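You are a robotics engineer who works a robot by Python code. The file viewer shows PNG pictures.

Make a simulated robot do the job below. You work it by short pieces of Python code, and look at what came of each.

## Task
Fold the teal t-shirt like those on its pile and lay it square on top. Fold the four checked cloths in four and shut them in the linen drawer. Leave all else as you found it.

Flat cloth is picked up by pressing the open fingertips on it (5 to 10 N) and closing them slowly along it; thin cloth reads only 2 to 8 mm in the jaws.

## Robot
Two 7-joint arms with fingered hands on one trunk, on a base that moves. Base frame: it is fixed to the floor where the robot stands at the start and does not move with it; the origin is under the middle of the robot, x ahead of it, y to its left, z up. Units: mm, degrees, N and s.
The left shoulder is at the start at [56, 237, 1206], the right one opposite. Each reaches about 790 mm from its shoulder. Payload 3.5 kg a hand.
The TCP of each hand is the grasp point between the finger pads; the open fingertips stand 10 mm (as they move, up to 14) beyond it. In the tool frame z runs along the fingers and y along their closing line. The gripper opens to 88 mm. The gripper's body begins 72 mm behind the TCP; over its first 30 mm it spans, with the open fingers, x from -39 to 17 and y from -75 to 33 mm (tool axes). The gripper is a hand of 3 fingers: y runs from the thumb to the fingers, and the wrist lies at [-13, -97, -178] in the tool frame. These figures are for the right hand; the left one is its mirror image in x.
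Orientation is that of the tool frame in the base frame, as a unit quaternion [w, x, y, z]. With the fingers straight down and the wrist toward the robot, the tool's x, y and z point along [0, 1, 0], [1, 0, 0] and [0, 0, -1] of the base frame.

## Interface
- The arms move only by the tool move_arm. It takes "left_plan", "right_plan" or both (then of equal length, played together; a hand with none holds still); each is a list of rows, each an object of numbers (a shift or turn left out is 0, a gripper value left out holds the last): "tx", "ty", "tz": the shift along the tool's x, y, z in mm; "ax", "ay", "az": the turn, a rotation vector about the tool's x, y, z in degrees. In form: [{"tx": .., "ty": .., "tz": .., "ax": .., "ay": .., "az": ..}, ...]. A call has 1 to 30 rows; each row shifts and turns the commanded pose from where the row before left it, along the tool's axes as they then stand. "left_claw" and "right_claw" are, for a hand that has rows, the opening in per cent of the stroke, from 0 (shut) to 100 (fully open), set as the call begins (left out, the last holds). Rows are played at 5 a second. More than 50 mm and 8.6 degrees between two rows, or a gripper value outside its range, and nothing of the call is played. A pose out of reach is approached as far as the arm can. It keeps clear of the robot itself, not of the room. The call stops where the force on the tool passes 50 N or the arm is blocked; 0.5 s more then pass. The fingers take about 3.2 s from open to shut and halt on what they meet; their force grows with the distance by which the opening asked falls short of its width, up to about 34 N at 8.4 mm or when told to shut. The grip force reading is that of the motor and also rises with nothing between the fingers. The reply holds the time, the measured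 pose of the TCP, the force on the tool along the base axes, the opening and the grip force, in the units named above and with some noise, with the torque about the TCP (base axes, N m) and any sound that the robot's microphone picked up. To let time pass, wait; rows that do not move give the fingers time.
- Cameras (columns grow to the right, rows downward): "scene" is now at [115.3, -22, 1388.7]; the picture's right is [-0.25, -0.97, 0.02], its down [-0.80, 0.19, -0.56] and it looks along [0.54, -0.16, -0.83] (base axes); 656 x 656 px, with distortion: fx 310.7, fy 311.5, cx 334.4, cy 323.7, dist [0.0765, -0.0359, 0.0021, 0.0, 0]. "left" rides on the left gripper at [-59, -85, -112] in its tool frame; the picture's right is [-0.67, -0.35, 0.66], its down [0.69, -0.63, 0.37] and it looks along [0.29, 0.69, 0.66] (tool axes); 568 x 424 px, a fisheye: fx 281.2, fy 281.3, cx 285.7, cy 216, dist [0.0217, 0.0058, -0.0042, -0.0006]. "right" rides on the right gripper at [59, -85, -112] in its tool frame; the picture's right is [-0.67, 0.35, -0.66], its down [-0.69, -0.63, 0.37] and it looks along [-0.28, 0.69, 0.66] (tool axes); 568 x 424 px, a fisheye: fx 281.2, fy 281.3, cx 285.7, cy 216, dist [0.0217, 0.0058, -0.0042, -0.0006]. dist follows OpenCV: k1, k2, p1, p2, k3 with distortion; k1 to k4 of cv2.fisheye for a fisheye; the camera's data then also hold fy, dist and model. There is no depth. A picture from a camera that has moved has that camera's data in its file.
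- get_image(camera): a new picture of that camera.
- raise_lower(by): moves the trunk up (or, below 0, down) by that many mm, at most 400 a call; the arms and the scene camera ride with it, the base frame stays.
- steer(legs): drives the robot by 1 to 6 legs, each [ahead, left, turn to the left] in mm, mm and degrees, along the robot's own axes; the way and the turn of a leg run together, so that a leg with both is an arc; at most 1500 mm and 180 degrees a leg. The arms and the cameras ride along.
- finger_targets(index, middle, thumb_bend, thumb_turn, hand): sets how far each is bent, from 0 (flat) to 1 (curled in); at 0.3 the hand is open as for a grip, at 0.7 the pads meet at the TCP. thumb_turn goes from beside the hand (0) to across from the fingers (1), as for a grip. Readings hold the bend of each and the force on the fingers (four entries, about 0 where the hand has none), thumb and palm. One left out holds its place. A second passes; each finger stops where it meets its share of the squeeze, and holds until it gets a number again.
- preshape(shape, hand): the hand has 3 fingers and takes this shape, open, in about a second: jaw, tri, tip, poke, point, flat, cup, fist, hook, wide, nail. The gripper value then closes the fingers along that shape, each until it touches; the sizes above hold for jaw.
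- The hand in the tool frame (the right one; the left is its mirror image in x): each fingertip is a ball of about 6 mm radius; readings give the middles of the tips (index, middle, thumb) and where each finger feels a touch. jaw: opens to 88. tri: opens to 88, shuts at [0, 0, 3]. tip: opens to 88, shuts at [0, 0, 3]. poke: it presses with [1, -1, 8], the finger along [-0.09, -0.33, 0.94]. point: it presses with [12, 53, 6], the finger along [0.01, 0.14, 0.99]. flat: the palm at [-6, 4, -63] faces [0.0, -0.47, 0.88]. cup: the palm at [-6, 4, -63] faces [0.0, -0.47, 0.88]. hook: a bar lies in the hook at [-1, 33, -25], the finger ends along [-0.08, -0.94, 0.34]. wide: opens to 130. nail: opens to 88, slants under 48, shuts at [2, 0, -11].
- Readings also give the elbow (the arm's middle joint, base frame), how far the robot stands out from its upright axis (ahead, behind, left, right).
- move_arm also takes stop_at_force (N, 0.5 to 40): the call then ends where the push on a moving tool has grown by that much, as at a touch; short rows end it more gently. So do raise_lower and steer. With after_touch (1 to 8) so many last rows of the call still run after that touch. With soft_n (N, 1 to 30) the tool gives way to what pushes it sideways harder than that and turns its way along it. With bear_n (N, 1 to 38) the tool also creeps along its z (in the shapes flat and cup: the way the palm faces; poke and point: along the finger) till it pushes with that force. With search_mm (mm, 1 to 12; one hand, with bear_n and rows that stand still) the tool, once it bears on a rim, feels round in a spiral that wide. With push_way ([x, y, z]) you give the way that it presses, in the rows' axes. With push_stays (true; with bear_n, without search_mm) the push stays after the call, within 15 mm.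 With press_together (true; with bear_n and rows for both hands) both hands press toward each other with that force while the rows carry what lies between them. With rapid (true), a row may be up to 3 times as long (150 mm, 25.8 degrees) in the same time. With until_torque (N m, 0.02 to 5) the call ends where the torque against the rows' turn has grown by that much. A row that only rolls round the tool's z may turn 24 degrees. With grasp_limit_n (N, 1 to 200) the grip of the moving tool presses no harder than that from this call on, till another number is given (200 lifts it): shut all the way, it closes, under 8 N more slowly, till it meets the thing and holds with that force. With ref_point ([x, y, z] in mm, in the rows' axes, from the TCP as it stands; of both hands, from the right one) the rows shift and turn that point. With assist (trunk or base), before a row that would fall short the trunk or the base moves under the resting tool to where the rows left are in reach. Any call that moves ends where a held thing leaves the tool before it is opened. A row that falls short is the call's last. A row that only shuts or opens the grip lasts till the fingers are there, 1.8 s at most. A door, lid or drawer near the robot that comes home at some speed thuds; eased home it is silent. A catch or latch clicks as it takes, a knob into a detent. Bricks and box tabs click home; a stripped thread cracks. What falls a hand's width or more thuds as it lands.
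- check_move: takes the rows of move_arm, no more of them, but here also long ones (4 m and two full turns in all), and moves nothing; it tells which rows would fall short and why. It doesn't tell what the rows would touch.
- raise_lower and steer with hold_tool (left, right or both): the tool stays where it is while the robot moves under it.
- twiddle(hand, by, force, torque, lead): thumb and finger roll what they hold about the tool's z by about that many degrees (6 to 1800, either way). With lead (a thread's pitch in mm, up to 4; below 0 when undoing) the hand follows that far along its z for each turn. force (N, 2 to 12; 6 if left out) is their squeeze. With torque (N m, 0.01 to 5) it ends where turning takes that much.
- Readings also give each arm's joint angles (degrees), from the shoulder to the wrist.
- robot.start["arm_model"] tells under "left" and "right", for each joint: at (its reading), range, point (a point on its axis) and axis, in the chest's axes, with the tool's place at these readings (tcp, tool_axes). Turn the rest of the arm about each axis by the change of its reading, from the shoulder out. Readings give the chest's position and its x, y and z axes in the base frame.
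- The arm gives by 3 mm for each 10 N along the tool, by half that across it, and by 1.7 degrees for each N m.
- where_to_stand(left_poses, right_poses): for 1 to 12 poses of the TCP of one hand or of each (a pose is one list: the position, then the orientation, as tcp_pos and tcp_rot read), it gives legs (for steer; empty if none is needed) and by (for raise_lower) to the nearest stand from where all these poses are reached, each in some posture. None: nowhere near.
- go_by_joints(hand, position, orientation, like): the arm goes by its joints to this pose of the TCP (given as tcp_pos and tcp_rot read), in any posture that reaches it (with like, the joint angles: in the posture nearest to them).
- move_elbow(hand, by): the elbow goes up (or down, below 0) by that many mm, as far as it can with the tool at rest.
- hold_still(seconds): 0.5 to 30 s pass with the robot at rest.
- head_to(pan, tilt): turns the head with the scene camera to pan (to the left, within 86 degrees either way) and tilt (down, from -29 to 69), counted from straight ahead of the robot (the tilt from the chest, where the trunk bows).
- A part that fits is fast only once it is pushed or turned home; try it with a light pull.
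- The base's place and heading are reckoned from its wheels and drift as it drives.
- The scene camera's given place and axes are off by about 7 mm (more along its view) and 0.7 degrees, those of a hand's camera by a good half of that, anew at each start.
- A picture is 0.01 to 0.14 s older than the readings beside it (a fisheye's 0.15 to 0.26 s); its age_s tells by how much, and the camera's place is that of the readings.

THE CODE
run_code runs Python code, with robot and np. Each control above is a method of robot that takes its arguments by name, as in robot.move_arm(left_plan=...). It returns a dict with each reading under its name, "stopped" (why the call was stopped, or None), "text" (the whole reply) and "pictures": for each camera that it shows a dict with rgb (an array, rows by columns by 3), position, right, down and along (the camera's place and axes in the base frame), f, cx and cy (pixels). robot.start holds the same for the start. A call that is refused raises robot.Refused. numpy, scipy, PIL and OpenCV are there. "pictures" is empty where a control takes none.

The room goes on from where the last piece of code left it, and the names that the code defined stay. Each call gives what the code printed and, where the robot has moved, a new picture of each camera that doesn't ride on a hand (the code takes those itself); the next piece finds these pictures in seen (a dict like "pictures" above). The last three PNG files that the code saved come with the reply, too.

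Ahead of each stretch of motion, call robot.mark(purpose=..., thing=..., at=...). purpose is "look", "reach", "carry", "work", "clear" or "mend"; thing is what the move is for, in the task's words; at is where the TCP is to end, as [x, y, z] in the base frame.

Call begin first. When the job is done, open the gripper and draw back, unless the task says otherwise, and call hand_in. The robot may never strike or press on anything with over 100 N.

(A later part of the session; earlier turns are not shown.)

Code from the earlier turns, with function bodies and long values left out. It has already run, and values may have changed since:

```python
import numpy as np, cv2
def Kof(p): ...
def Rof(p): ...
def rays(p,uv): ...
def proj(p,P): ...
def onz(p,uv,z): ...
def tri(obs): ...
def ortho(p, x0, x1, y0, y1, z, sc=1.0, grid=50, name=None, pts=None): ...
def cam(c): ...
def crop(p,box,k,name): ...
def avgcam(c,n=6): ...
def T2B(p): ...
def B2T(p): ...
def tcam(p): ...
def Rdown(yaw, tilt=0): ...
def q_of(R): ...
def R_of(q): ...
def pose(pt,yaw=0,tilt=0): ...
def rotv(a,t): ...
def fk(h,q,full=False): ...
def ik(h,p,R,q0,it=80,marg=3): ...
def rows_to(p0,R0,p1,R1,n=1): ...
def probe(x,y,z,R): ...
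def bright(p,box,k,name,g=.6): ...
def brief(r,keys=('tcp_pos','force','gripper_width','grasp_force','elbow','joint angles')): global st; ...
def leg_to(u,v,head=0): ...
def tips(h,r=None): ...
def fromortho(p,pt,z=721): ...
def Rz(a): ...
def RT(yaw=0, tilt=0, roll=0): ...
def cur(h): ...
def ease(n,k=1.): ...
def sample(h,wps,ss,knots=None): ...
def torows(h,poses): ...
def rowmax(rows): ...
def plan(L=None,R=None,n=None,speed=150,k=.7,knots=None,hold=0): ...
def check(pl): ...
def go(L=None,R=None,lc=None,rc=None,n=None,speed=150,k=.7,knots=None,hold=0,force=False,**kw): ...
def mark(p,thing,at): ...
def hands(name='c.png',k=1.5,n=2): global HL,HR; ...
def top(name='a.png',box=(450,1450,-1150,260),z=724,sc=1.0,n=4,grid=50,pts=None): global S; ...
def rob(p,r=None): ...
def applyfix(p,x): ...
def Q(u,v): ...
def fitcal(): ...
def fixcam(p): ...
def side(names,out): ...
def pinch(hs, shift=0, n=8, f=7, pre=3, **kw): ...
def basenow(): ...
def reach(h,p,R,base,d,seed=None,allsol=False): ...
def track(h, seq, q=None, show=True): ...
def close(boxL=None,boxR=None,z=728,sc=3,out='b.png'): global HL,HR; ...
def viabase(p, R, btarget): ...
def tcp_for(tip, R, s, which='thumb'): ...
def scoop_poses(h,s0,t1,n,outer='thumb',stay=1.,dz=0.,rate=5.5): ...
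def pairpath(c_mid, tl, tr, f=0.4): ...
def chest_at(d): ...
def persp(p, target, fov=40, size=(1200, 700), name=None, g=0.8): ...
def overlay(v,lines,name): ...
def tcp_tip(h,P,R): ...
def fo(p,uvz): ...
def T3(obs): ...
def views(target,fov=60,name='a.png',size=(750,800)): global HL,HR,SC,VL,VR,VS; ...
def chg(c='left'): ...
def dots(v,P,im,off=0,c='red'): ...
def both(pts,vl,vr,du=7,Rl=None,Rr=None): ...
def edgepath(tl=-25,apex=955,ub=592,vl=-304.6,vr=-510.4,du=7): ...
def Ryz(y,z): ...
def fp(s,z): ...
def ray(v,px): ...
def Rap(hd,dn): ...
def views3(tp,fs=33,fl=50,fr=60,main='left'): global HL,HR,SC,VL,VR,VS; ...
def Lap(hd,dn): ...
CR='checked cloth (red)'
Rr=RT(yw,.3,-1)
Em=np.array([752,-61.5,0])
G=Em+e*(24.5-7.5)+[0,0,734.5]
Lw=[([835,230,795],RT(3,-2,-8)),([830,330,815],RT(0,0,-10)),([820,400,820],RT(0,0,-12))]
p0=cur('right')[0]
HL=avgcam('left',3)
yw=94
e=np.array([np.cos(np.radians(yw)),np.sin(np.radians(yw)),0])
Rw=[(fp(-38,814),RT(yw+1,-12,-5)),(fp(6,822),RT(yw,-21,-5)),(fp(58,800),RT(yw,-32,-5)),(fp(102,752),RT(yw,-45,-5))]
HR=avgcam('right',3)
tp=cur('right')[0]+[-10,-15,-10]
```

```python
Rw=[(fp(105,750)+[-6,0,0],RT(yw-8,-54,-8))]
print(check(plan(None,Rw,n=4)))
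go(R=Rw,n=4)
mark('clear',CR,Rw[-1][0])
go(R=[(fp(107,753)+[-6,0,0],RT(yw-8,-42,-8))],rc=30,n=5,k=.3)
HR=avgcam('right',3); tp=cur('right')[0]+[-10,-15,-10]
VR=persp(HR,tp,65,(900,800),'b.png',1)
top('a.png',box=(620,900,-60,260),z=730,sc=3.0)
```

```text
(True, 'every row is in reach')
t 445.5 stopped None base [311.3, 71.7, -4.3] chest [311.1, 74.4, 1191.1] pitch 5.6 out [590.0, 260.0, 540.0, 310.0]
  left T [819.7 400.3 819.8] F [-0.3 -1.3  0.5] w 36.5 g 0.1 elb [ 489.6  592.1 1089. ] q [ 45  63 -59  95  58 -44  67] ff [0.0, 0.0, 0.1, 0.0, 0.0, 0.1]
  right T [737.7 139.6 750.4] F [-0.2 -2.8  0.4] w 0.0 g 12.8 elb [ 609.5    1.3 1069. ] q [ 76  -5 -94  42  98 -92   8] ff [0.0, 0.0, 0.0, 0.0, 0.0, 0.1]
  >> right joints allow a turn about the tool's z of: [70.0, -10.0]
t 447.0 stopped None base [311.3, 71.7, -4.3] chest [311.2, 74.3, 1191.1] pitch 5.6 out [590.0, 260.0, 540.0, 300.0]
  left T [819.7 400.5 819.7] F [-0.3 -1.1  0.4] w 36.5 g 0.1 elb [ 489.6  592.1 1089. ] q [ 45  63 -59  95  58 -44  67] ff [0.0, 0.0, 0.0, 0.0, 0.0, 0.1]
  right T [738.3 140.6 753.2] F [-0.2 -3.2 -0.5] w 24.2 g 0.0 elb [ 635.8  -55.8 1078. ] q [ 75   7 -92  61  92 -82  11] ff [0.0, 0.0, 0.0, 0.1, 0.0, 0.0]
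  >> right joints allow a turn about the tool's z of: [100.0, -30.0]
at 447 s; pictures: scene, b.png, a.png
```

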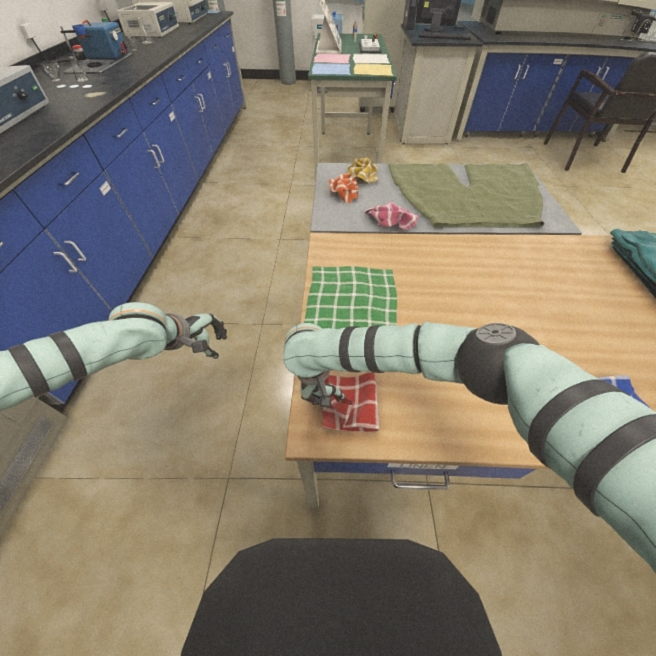

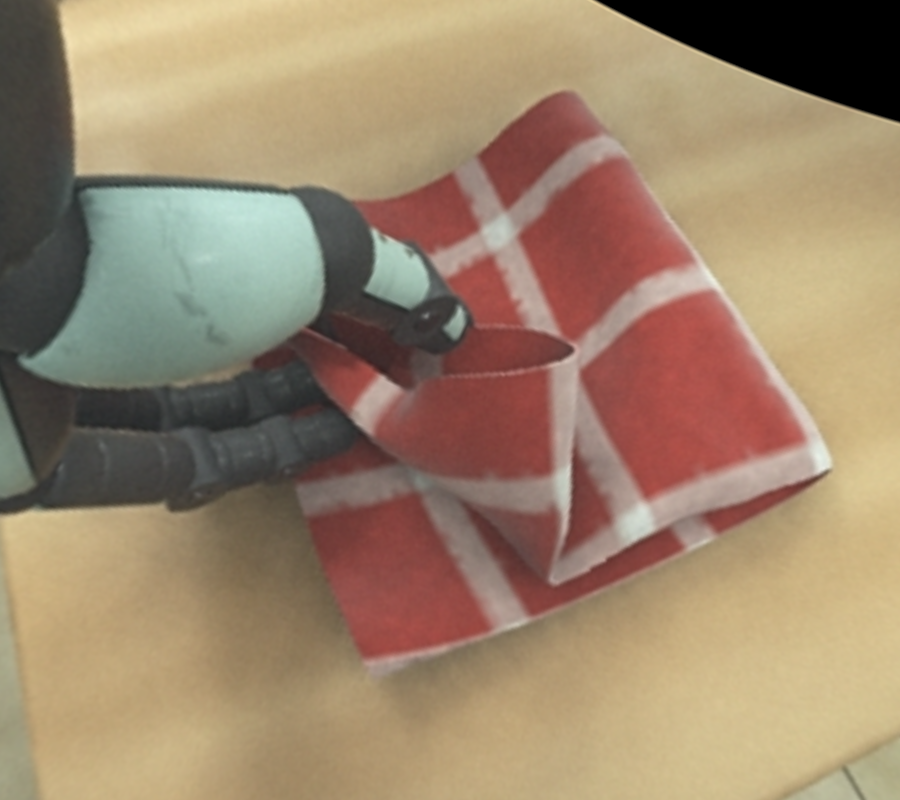

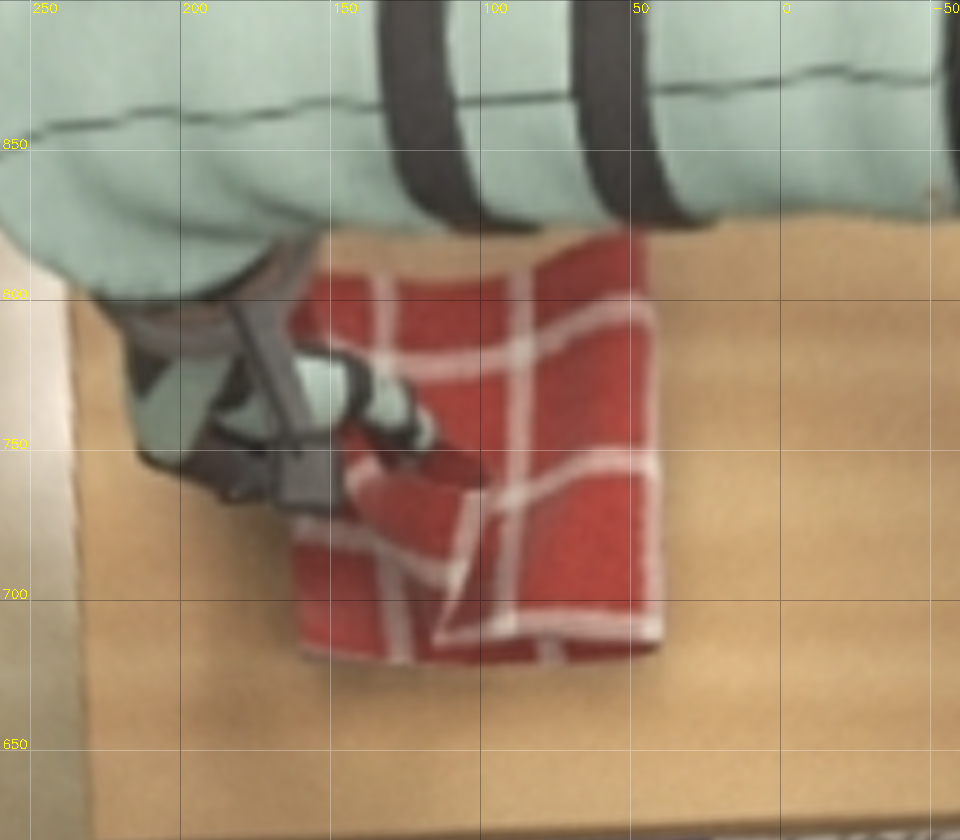

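```python
SC=fixcam(avgcam('scene',6)); HR=avgcam('right',3); tp=np.array([725,115,750])
VS=persp(SC,tp,12,(800,800),'s.png',.9); VR=persp(HR,tp,50,(800,800),'r.png',.9); side(['s.png','r.png'],'b.png')
print(B2T(tips('right')))
```

```text
[[734.8 152.5 736.4]
 [748.2 153.1 739. ]
 [737.2 122.8 764.4]]
at 447 s; pictures: b.png
```

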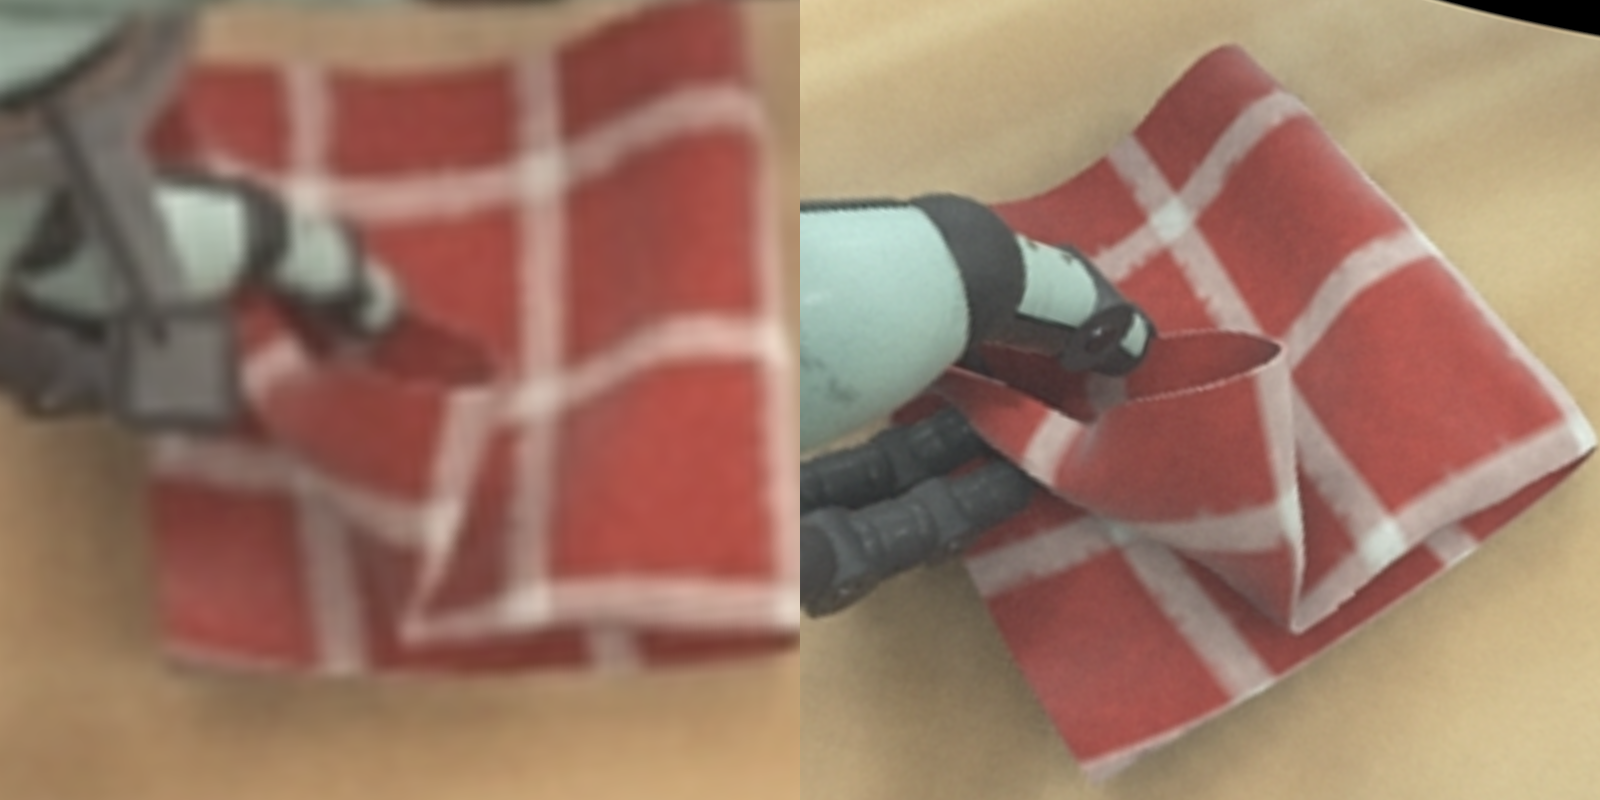

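```python
tip=T3([(VS,(495,378)),(VR,(483,348))])
kink=T3([(VS,(405,637)),(VR,(497,630))])
r1=T3([(VS,(345,345)),(VR,(303,385))])
r2=T3([(VS,(280,360)),(VR,(255,425))])
x=T3([(VS,(538,180)),(VR,(370,218))]); x=T3([(VS,(530,600)),(VR,(582,545))])
```

```text
[726.2  97.5 753.5] [1.1 1.1]
[686.4 116.  725.9] [1.6 1.6]
[746.7 125.3 729.8] [0.4 0.4]
[744.3 137.8 728.4] [0.3 0.3]
[789.8  86.  714.3] [0. 0.]
[692.6  92.6 725.6] [2.2 2.2]
at 447 s; pictures: none, as the robot has not moved
```

```python
s=12+.88*62
Ra=RT(95,2,-6)
P1=tcp_for([745,96,751],Ra,s)
go(R=[([742,138,759],RT(90,-22,-7)),(P1,Ra)],rc=62,n=7,k=.5,knots=[0,.5,1]); print(B2T(tips('right')))
Rw=[(tcp_for(p,Ra,s),Ra) for p in ([714,116,749],[692,146,745],[680,178,748],[680,190,775])]
mark('work',CR,Rw[-1][0])
go(R=Rw,speed=70,k=.4)
top('a.png',box=(620,900,-60,260),z=730,sc=3.0)
hands('c.png')
```

```text
t 448.9 stopped None base [311.3, 71.7, -4.3] chest [311.0, 73.5, 1191.1] pitch 5.6 out [590.0, 260.0, 540.0, 400.0]
  left T [819.6 400.3 819.8] F [ 0.1 -1.1  1.1] w 36.5 g 0.1 elb [ 489.6  592.1 1089. ] q [ 45  63 -59  95  58 -44  67] ff [0.0, 0.0, 0.0, 0.1, 0.0, 0.0]
  right T [742.  128.5 754.8] F [ 0.5 -0.2 -0.2] w 56.4 g 0.0 elb [ 605.3 -207.8 1032. ] q [ 56  32 -74  81  94 -44 -35] ff [0.0, 0.1, 0.0, 0.0, 0.0, 0.1]
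  >> right joints allow a turn about the tool's z of: [110.0, -210.0]
[[735.3 161.7 752. ]
 [749.1 162.4 753.6]
 [744.8  94.2 750.4]]
t 451.5 stopped None base [311.3, 71.7, -4.3] chest [311.2, 74.0, 1190.3] pitch 5.6 out [590.0, 260.0, 540.0, 340.0]
  left T [819.4 400.1 819.7] F [-0.  -1.6  0.9] w 36.5 g 0.0 elb [ 489.6  592.1 1089. ] q [ 45  63 -59  95  58 -44  67] ff [0.0, 0.0, 0.0, 0.1, 0.0, 0.0]
  right T [676.5 223.1 777.9] F [ 2.  -1.   0.9] w 56.4 g 0.0 elb [ 613.5 -152.3 1025. ] q [ 59  22 -78  88  74 -47  -6] ff [0.1, 0.1, 0.0, 0.0, 0.0, 0.0]
  >> right joints allow a turn about the tool's z of: [90.0, -100.0]
at 451 s; pictures: scene, a.png, c.png
```

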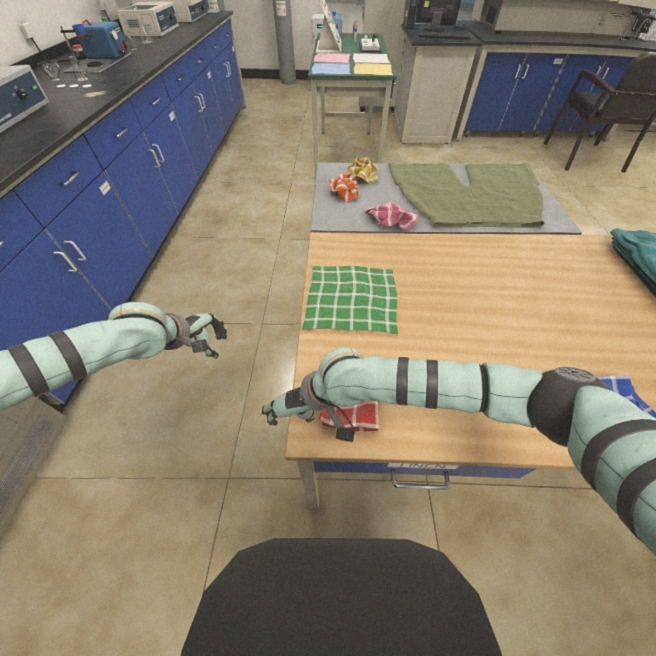

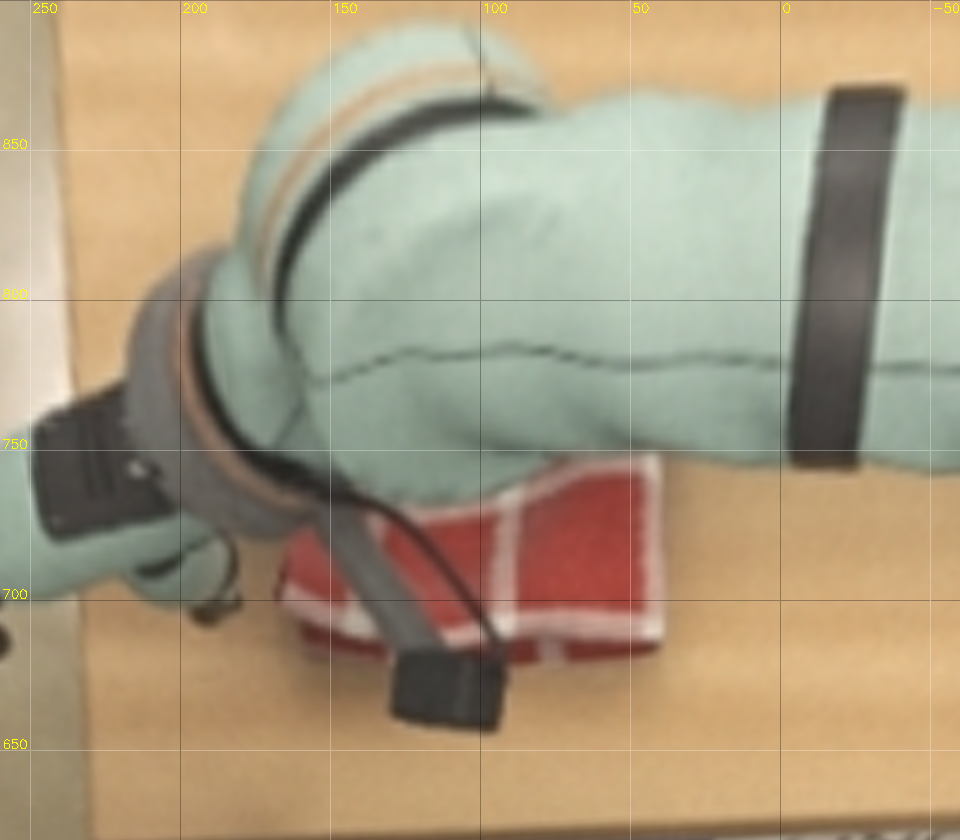

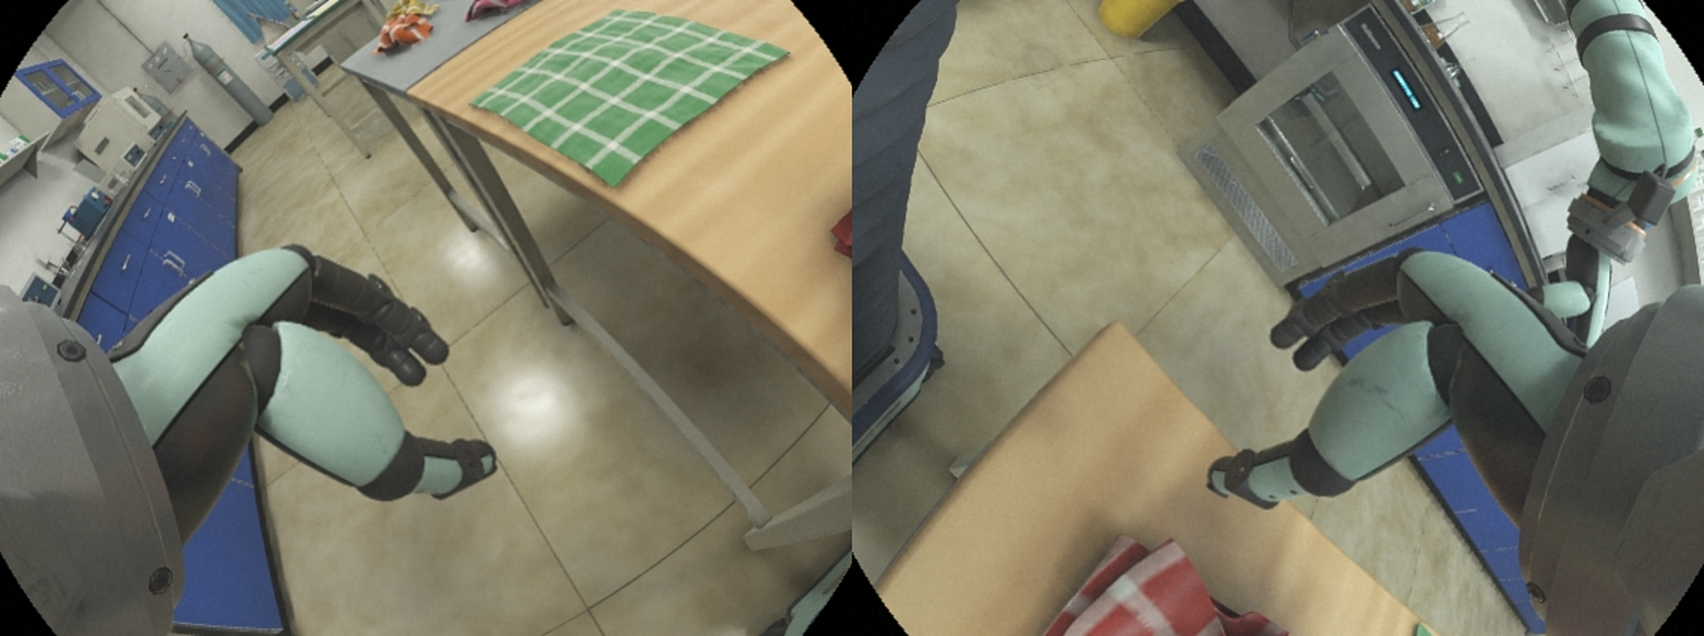

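```python
CG='checked cloth (green)'
Lw=[([840,370,835],RT(0,0,-11)),([890,290,855],RT(0,1,-7)),([925,216,868],RT(0,2,-4))]
Rw=[([700,185,830],RT(80,1,-3)),([810,80,860],RT(40,1,1)),([925,2,868],RT(0,2,4))]
mark('reach',CG,[965,2,735])
go(L=Lw,R=Rw,lc=42,rc=42,speed=150,knots=[0,.25,.62,1])
r=robot.raise_lower(by=-85); brief(r)
close(boxL=(900,1060,110,270),boxR=(900,1060,-70,90),z=726,sc=4)
top('a.png',box=(620,1260,-200,300),z=728,sc=1.6)
```

```text
t 456.3 stopped None base [311.3, 71.7, -4.3] chest [312.1, 72.2, 1190.1] pitch 5.7 out [690.0, 260.0, 380.0, 430.0]
  left T [925.3 216.  868.2] F [-0.6  0.4 -1. ] w 36.5 g 0.1 elb [ 609.8  435.7 1082. ] q [ 66  30 -63  72  55 -68  79] ff [0.0, 0.1, 0.0, 0.0, 0.1, 0.1]
  right T [925.    1.2 867. ] F [ 1.3 -0.2  1.8] w 37.4 g 0.1 elb [ 615.6 -225.6 1060. ] q [ 58  36 -54  79  53 -74  80] ff [0.0, 0.1, 0.0, 0.1, 0.0, 0.1]
  >> left joints allow a turn about the tool's z of: [70.0, -70.0]
  >> right joints allow a turn about the tool's z of: [80.0, -90.0]
t 457.9 stopped None base [311.3, 71.7, -4.3] chest [342.2, 70.0, 1101.4] pitch 11.5 out [680.0, 260.0, 370.0, 410.0]
  left T [924.4 216.2 784.4] F [-0.4 -0.6 -1.4] w 36.5 g 0.0 elb [596.9 418.  908. ] q [ 55  22 -34  83  44 -87  70] ff [0.1, 0.0, 0.0, 0.0, 0.0, 0.0]
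  right T [924.2   2.  784.1] F [1.6 0.1 1.1] w 37.4 g 0.0 elb [ 604.1 -205.9  898. ] q [ 49  28 -30  90  46 -90  72] ff [0.0, 0.0, 0.0, 0.1, 0.1, 0.2]
at 458 s; pictures: scene, b.png, a.png
```

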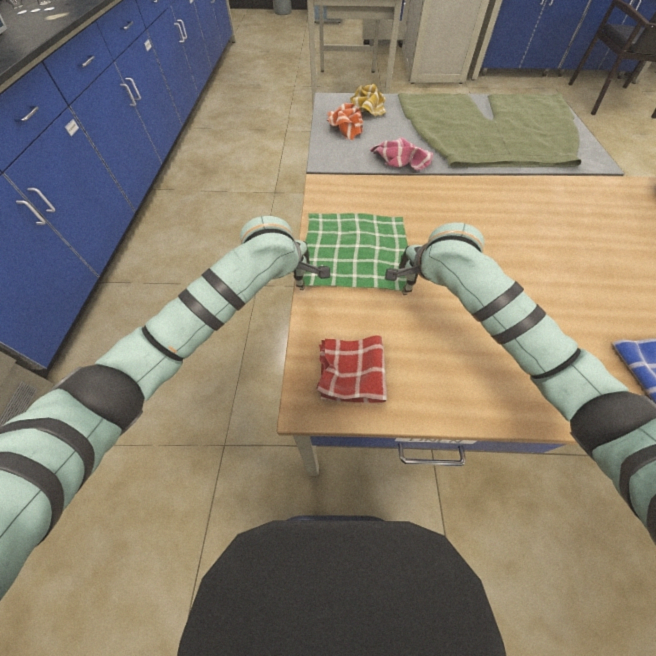

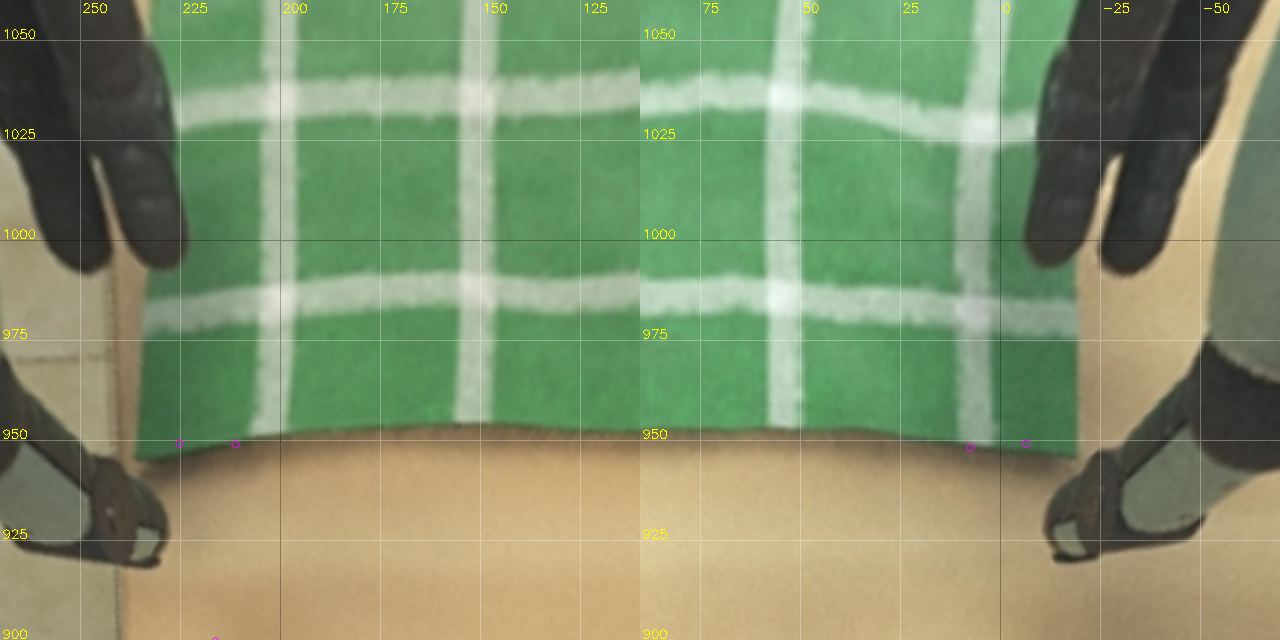

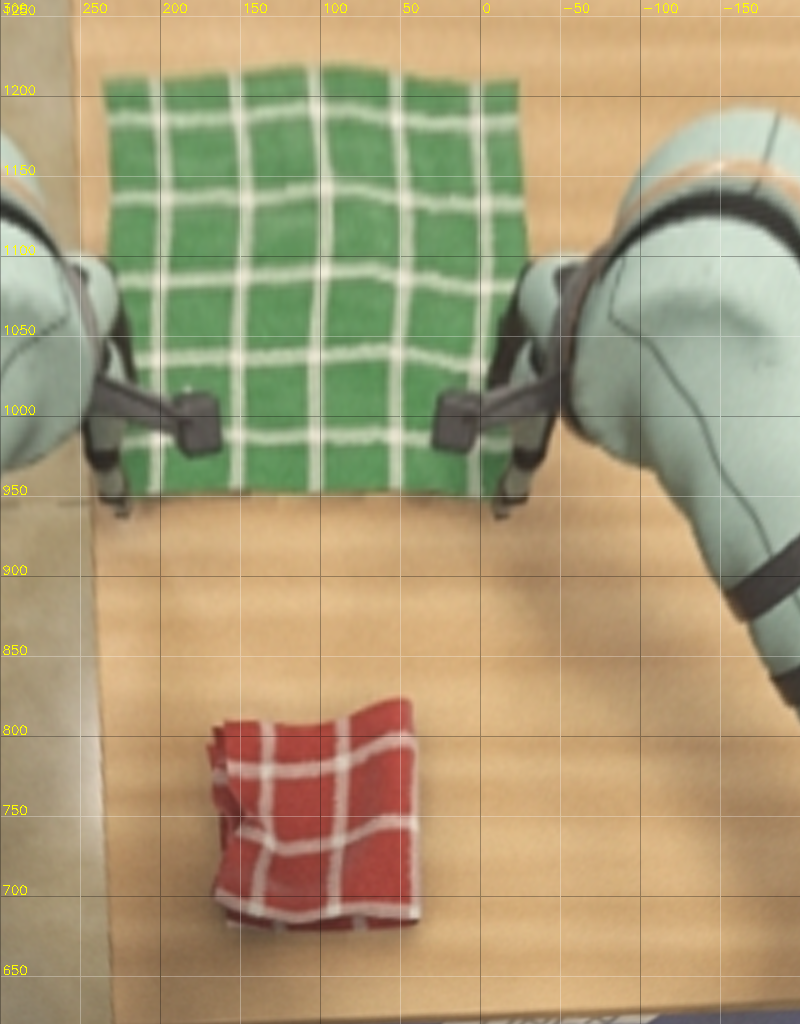

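```python
Rl=RT(0,.7,-2); Rr=RT(0,.7,2)
GL=np.array([967,211,734.]); GR=np.array([966,5.5,734.])
mark('reach',CG,GL)
go(L=[(GL+[-6,1,22],Rl),(GL,Rl)],R=[(GR+[-6,0,22],Rr),(GR,Rr)],speed=80)
print(B2T(tips('left')),B2T(tips('right')))
mark('work',CG,GL)
pinch(['left','right'],shift=-17,n=8,f=8,pre=4,grasp_limit_n=11)
pl_=cur('left')[0]; pr_=cur('right')[0]
go(L=[(pl_+[-3,-2,18],RT(0,-2,-4)),(pl_+[-22,-11,42],RT(0,-5,-6))],R=[(pr_+[-3,-1,18],RT(0,-2,4)),(pr_+[-22,-9,42],RT(0,-5,6))],speed=90)
hands('c.png')
```

```text
t 459.4 stopped None base [311.3, 71.7, -4.3] chest [343.1, 69.9, 1101.4] pitch 11.5 out [730.0, 260.0, 330.0, 380.0]
  left T [968.4 210.6 732.4] F [-0.6  0.2  0.1] w 36.5 g 0.0 elb [619.  378.4 927. ] q [ 62  16 -38  59  39 -70  61] ff [0.1, 0.0, 0.1, 0.1, 0.0, 0.0]
  right T [966.6   4.6 731.2] F [1.8 0.1 0.5] w 37.4 g 0.2 elb [ 625.2 -173.1  910. ] q [ 55  23 -34  69  40 -76  64] ff [0.1, 0.1, 0.0, 0.0, 0.1, 0.0]
  >> left joints allow a turn about the tool's z of: [60.0, -50.0]
  >> right joints allow a turn about the tool's z of: [60.0, -70.0]
[[992.7 205.6 729.8]
 [993.1 219.6 729.8]
 [943.6 210.6 729.7]] [[990.5   9.9 728.2]
 [991.4  -4.1 728.4]
 [940.9   4.4 727.6]]
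t 460.6 stopped None base [311.3, 71.7, -4.3] chest [339.9, 70.2, 1101.7] pitch 11.4 out [730.0, 260.0, 330.0, 380.0]
  left T [967.9 210.3 730. ] F [ 1.7 -0.6  9.2] w 37.4 g 0.1 elb [620.3 375.6 928. ] q [ 62  16 -38  57  39 -69  60] ff [0.0, 0.0, 0.0, 0.0, 3.4, 0.0]
  right T [966.2   5.4 730. ] F [ 2.9  0.6 10. ] w 37.7 g 0.0 elb [ 625.9 -170.9  910. ] q [ 55  23 -34  68  40 -74  63] ff [0.0, 0.0, 0.1, 0.0, 4.9, 0.1]
  >> left_mean force: [0.65, -0.05, 5.89]
  >> left_touch: [-, -, [-2.9, -27.5, 9.9]]
  >> right_mean force: [2.91, -0.1, 6.42]
  >> right_touch: [-, -, [2.8, -27.1, 8.9]]
  >> left joints allow a turn about the tool's z of: [60.0, -50.0]
  >> right joints allow a turn about the tool's z of: [60.0, -70.0]
t 462.9 stopped None base [311.2, 71.7, -4.3] chest [340.1, 70.4, 1101.5] pitch 11.4 out [700.0, 260.0, 340.0, 380.0]
  left T [950.3 209.9 730.1] F [-2.2 -1.1  7.6] w 0.0 g 11.6 elb [608.8 387.2 915. ] q [ 59  17 -38  64  39 -73  63] ff [0.0, 0.0, 0.0, 0.0, 5.1, 0.0]
  right T [949.7   6.1 730.2] F [2.3 1.8 7.8] w 0.0 g 11.5 elb [ 614.9 -179.3  900. ] q [ 52  24 -33  73  39 -78  66] ff [0.0, 0.0, 0.0, 0.1, 3.4, 0.1]
  >> left_touch: [-, -, [-4.0, -11.0, 11.2]]
  >> right_touch: [-, -, [3.0, -10.5, 9.5]]
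  >> left joints allow a turn about the tool's z of: [70.0, -60.0]
  >> right joints allow a turn about the tool's z of: [70.0, -80.0]
t 464.1 stopped None base [311.3, 71.7, -4.3] chest [342.8, 69.6, 1101.4] pitch 11.5 out [680.0, 260.0, 340.0, 400.0]
  left T [929.1 199.4 768.6] F [ 0.4 -0.6 -1.5] w 0.0 g 10.4 elb [610.2 392.4 917. ] q [ 59  18 -33  73  50 -88  67] ff [0.0, 0.0, 0.0, 0.0, 0.1, 0.1]
  right T [927.9  -3.8 768.3] F [1.1 1.1 0.9] w 0.0 g 11.3 elb [ 612.1 -197.9  902. ] q [ 51  26 -27  82  52 -91  68] ff [0.1, 0.0, 0.0, 0.0, 0.0, 0.1]
  >> left joints allow a turn about the tool's z of: [80.0, -70.0]
  >> right joints allow a turn about the tool's z of: [90.0, -90.0]
at 464 s; pictures: scene, c.png
```

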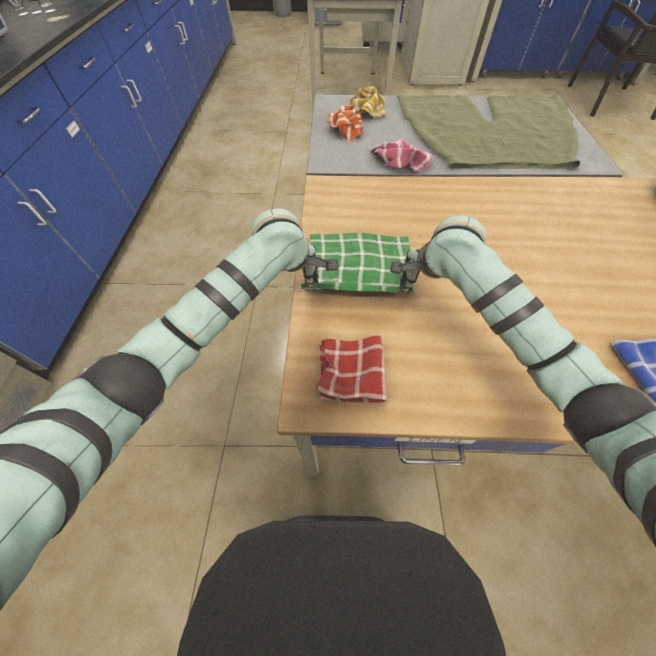

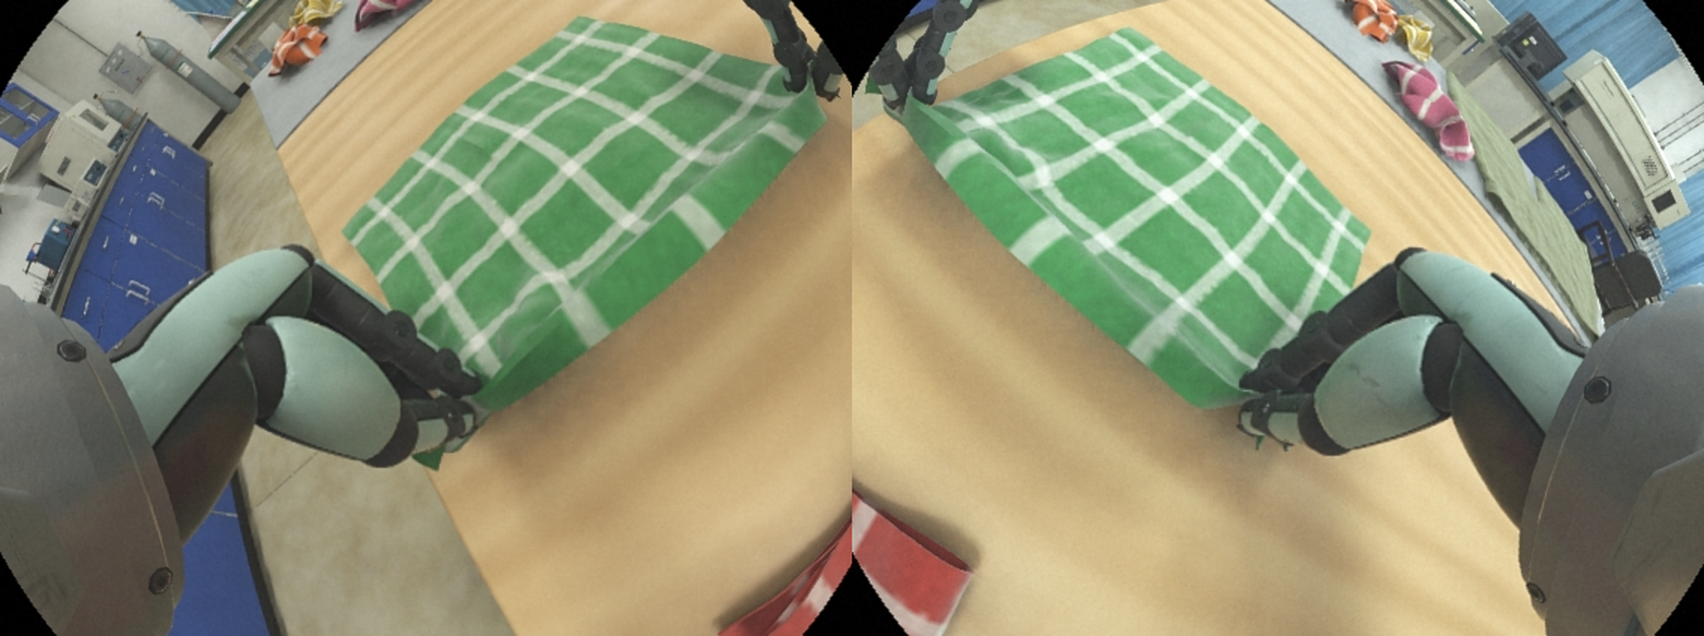

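```python
L=[([880,165,778],RT(0,-8,-8)),([835,152,805],RT(0,-14,-9)),([812,150,836],RT(0,-20,-10))]
R=[([879,-38,778],RT(0,-8,8)),([834,-51,805],RT(0,-14,9)),([811,-53,836],RT(0,-20,10))]
mark('work',CG,L[-1][0])
go(L=L,R=R,speed=95)
top('a.png',box=(700,1100,-180,280),z=725,sc=2.4)
hands('c.png')
```

```text
t 466.4 stopped None base [311.3, 71.7, -4.3] chest [342.0, 69.4, 1102.1] pitch 11.4 out [570.0, 260.0, 310.0, 470.0]
  left T [812.2 149.3 835.7] F [ 0.  -1.1 -1.6] w 0.0 g 10.8 elb [596.8 370.6 898. ] q [  55   12  -27   95   78 -133   99] ff [0.0, 0.0, 0.1, 0.0, 0.0, 0.0]
  right T [810.3 -52.6 835.7] F [ 0.8 -0.3  1.3] w 0.0 g 10.8 elb [ 583.2 -273.   917. ] q [  44   40  -21  109   91 -124   94] ff [0.0, 0.0, 0.1, 0.1, 0.0, 0.0]
  >> left joints allow a turn about the tool's z of: [130.0, -80.0]
  >> right joints allow a turn about the tool's z of: [100.0, -120.0]
at 467 s; pictures: scene, a.png, c.png
```

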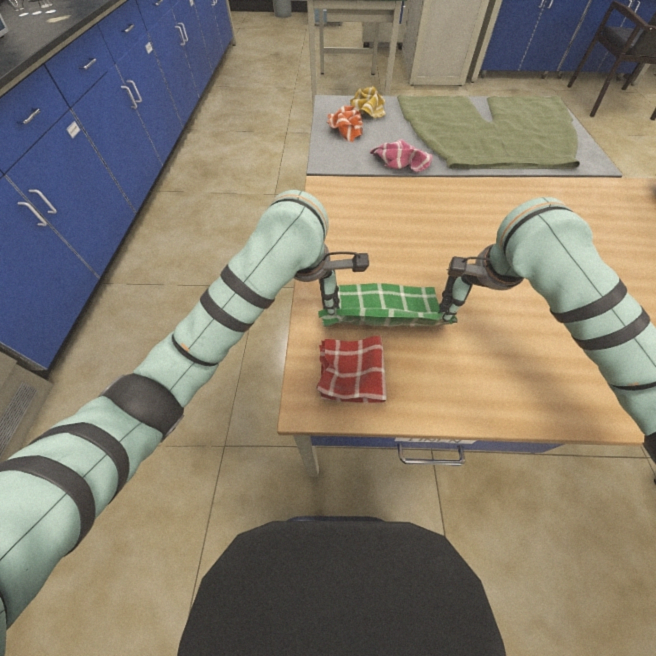

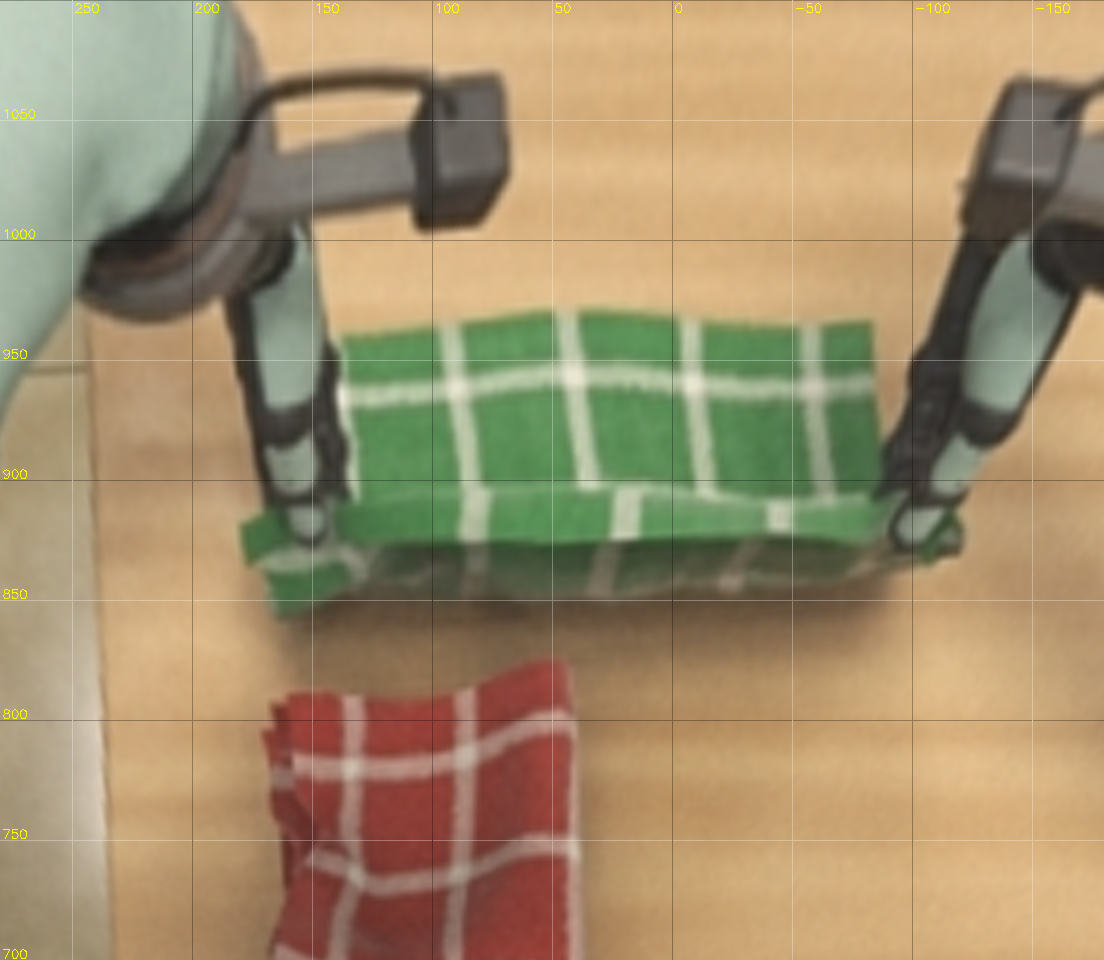

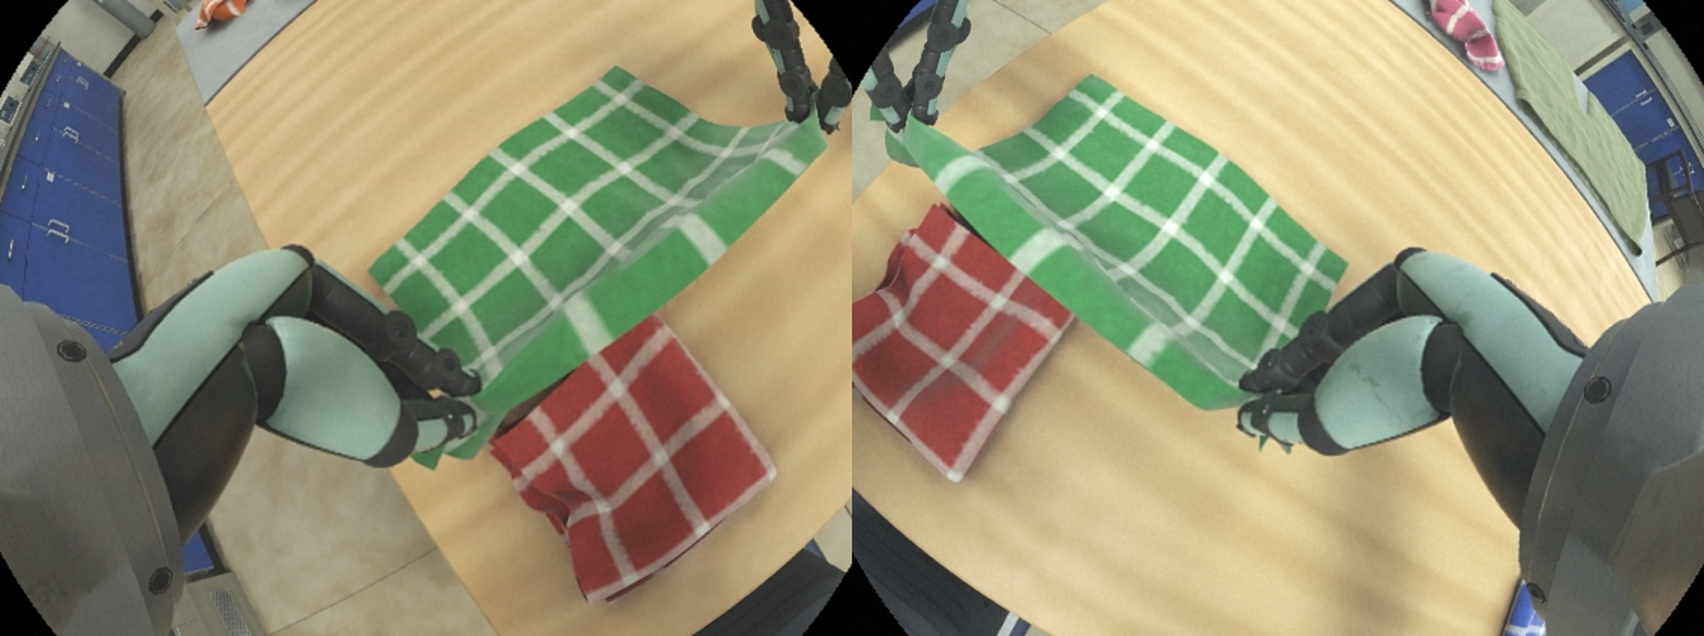

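```python
for te in (-30,-36,-42,-48):
    L=[([852,149,826],RT(1,-20+(te+20)*.3,-12)),([898,149.7,796],RT(2,-20+(te+20)*.65,-14)),([930,150.5,750],RT(2,te,-15))]
    R=[([853,-53.5,826],RT(1,-20+(te+20)*.3,10)),([901,-52.7,796],RT(2,-20+(te+20)*.65,10)),([935,-52,750],RT(2,te,10))]
    ok,t=check(plan(L,R,speed=95,knots=[0,.3,.67,1])); print(te,ok,t[:300])
```

```text
-30 True every row is in reach
-36 False left hand would fall short: row 8, 9 (row 8: the arm is stretched; short by 9.0 mm and 1.0 degrees; the last pose is in reach with the trunk moved by -100.0 mm; with assist the robot looks for a place from which the rows are in reach)
-42 False left hand would fall short: row 7, 8, 9 (row 7: the arm is stretched; short by 7.0 mm and 1.0 degrees; the last pose is in reach with the trunk moved by -150.0 mm; with assist the robot looks for a place from which the rows are in reach)
right hand would fall short: row 9 (row 9: the arm is stretche
-48 False left hand would fall short: row 7, 8, 9 (row 7: the arm is stretched; short by 19.0 mm and 3.0 degrees; the last pose is in reach with the trunk moved by -100.0 mm; with assist the robot looks for a place from which the rows are in reach)
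right hand would fall short: row 8, 9 (row 8: the arm is stre
at 467 s; pictures: scene
```

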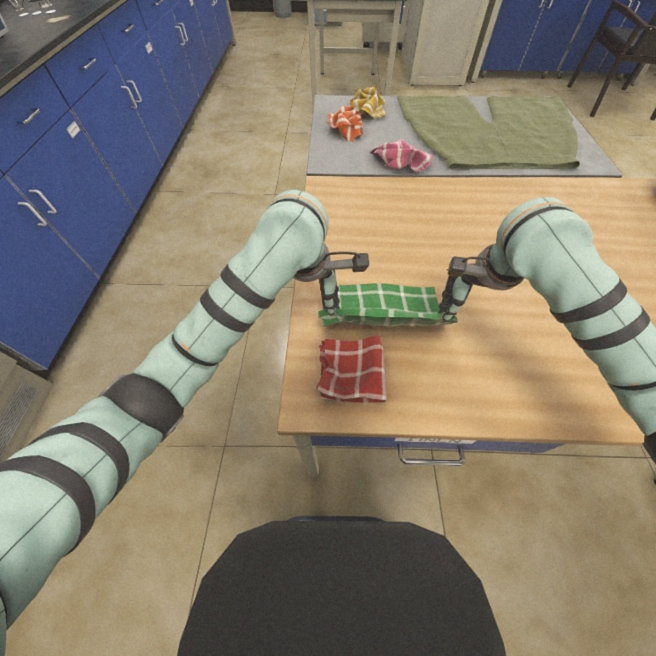

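```python
mark('work',CG,[930,150.5,750])
r=robot.raise_lower(by=-85,hold_tool='both'); brief(r)
for te in (-48,-42,-36):
    L=[([852,149,826],RT(1,-20+(te+20)*.3,-12)),([898,149.7,796],RT(2,-20+(te+20)*.65,-14)),([930,150.5,751],RT(2,te,-15))]
    R=[([853,-53.5,826],RT(1,-20+(te+20)*.3,10)),([901,-52.7,796],RT(2,-20+(te+20)*.65,10)),([935,-52,751],RT(2,te,10))]
    ok,t=check(plan(L,R,speed=95,knots=[0,.3,.67,1])); print(te,ok,t[:300])
    if ok: break
go(L=L,R=R,speed=95,knots=[0,.3,.67,1])
top('a.png',box=(760,1060,-150,250),z=728,sc=3)
hands('c.png')
```

```text
t 468.6 stopped None base [311.3, 71.7, -4.3] chest [382.8, 66.3, 1004.8] pitch 19.4 out [570.0, 260.0, 340.0, 520.0]
  left T [811.7 149.  836.5] F [-1.5 -1.2 -0.4] w 0.0 g 10.9 elb [683.7 408.6 870. ] q [  76   26  -32  108  114 -151  133] ff [0.0, 0.0, 0.0, 0.1, 0.0, 0.0]
  right T [810.3 -52.8 837. ] F [ 1.9 -0.4  0.8] w 0.0 g 11.3 elb [ 647.7 -313.3  899. ] q [  63   57  -22  121  117 -132  115] ff [0.1, 0.1, 0.0, 0.0, 0.1, 0.0]
-48 True every row is in reach
t 471.5 stopped None base [311.3, 71.7, -4.3] chest [384.0, 66.2, 1004.9] pitch 19.5 out [760.0, 260.0, 310.0, 380.0]
  left T [934.5 148.9 749.4] F [-0.9 -2.4 -0.2] w 0.0 g 11.0 elb [712.1 286.2 963. ] q [  99    8  -27   16   94 -116   70] ff [0.0, 0.0, 0.0, 0.1, 0.0, 0.1]
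  right T [934.9 -52.2 750. ] F [ 1.7 -0.6  1.5] w 0.0 g 10.8 elb [ 721.3 -176.2  907. ] q [  81   33  -26   49  112 -138   81] ff [0.0, 0.0, 0.1, 0.0, 0.0, 0.0]
  >> left joints allow a turn about the tool's z of: [40.0, 0.0]
  >> right joints allow a turn about the tool's z of: [40.0, -50.0]
at 472 s; pictures: scene, a.png, c.png
```

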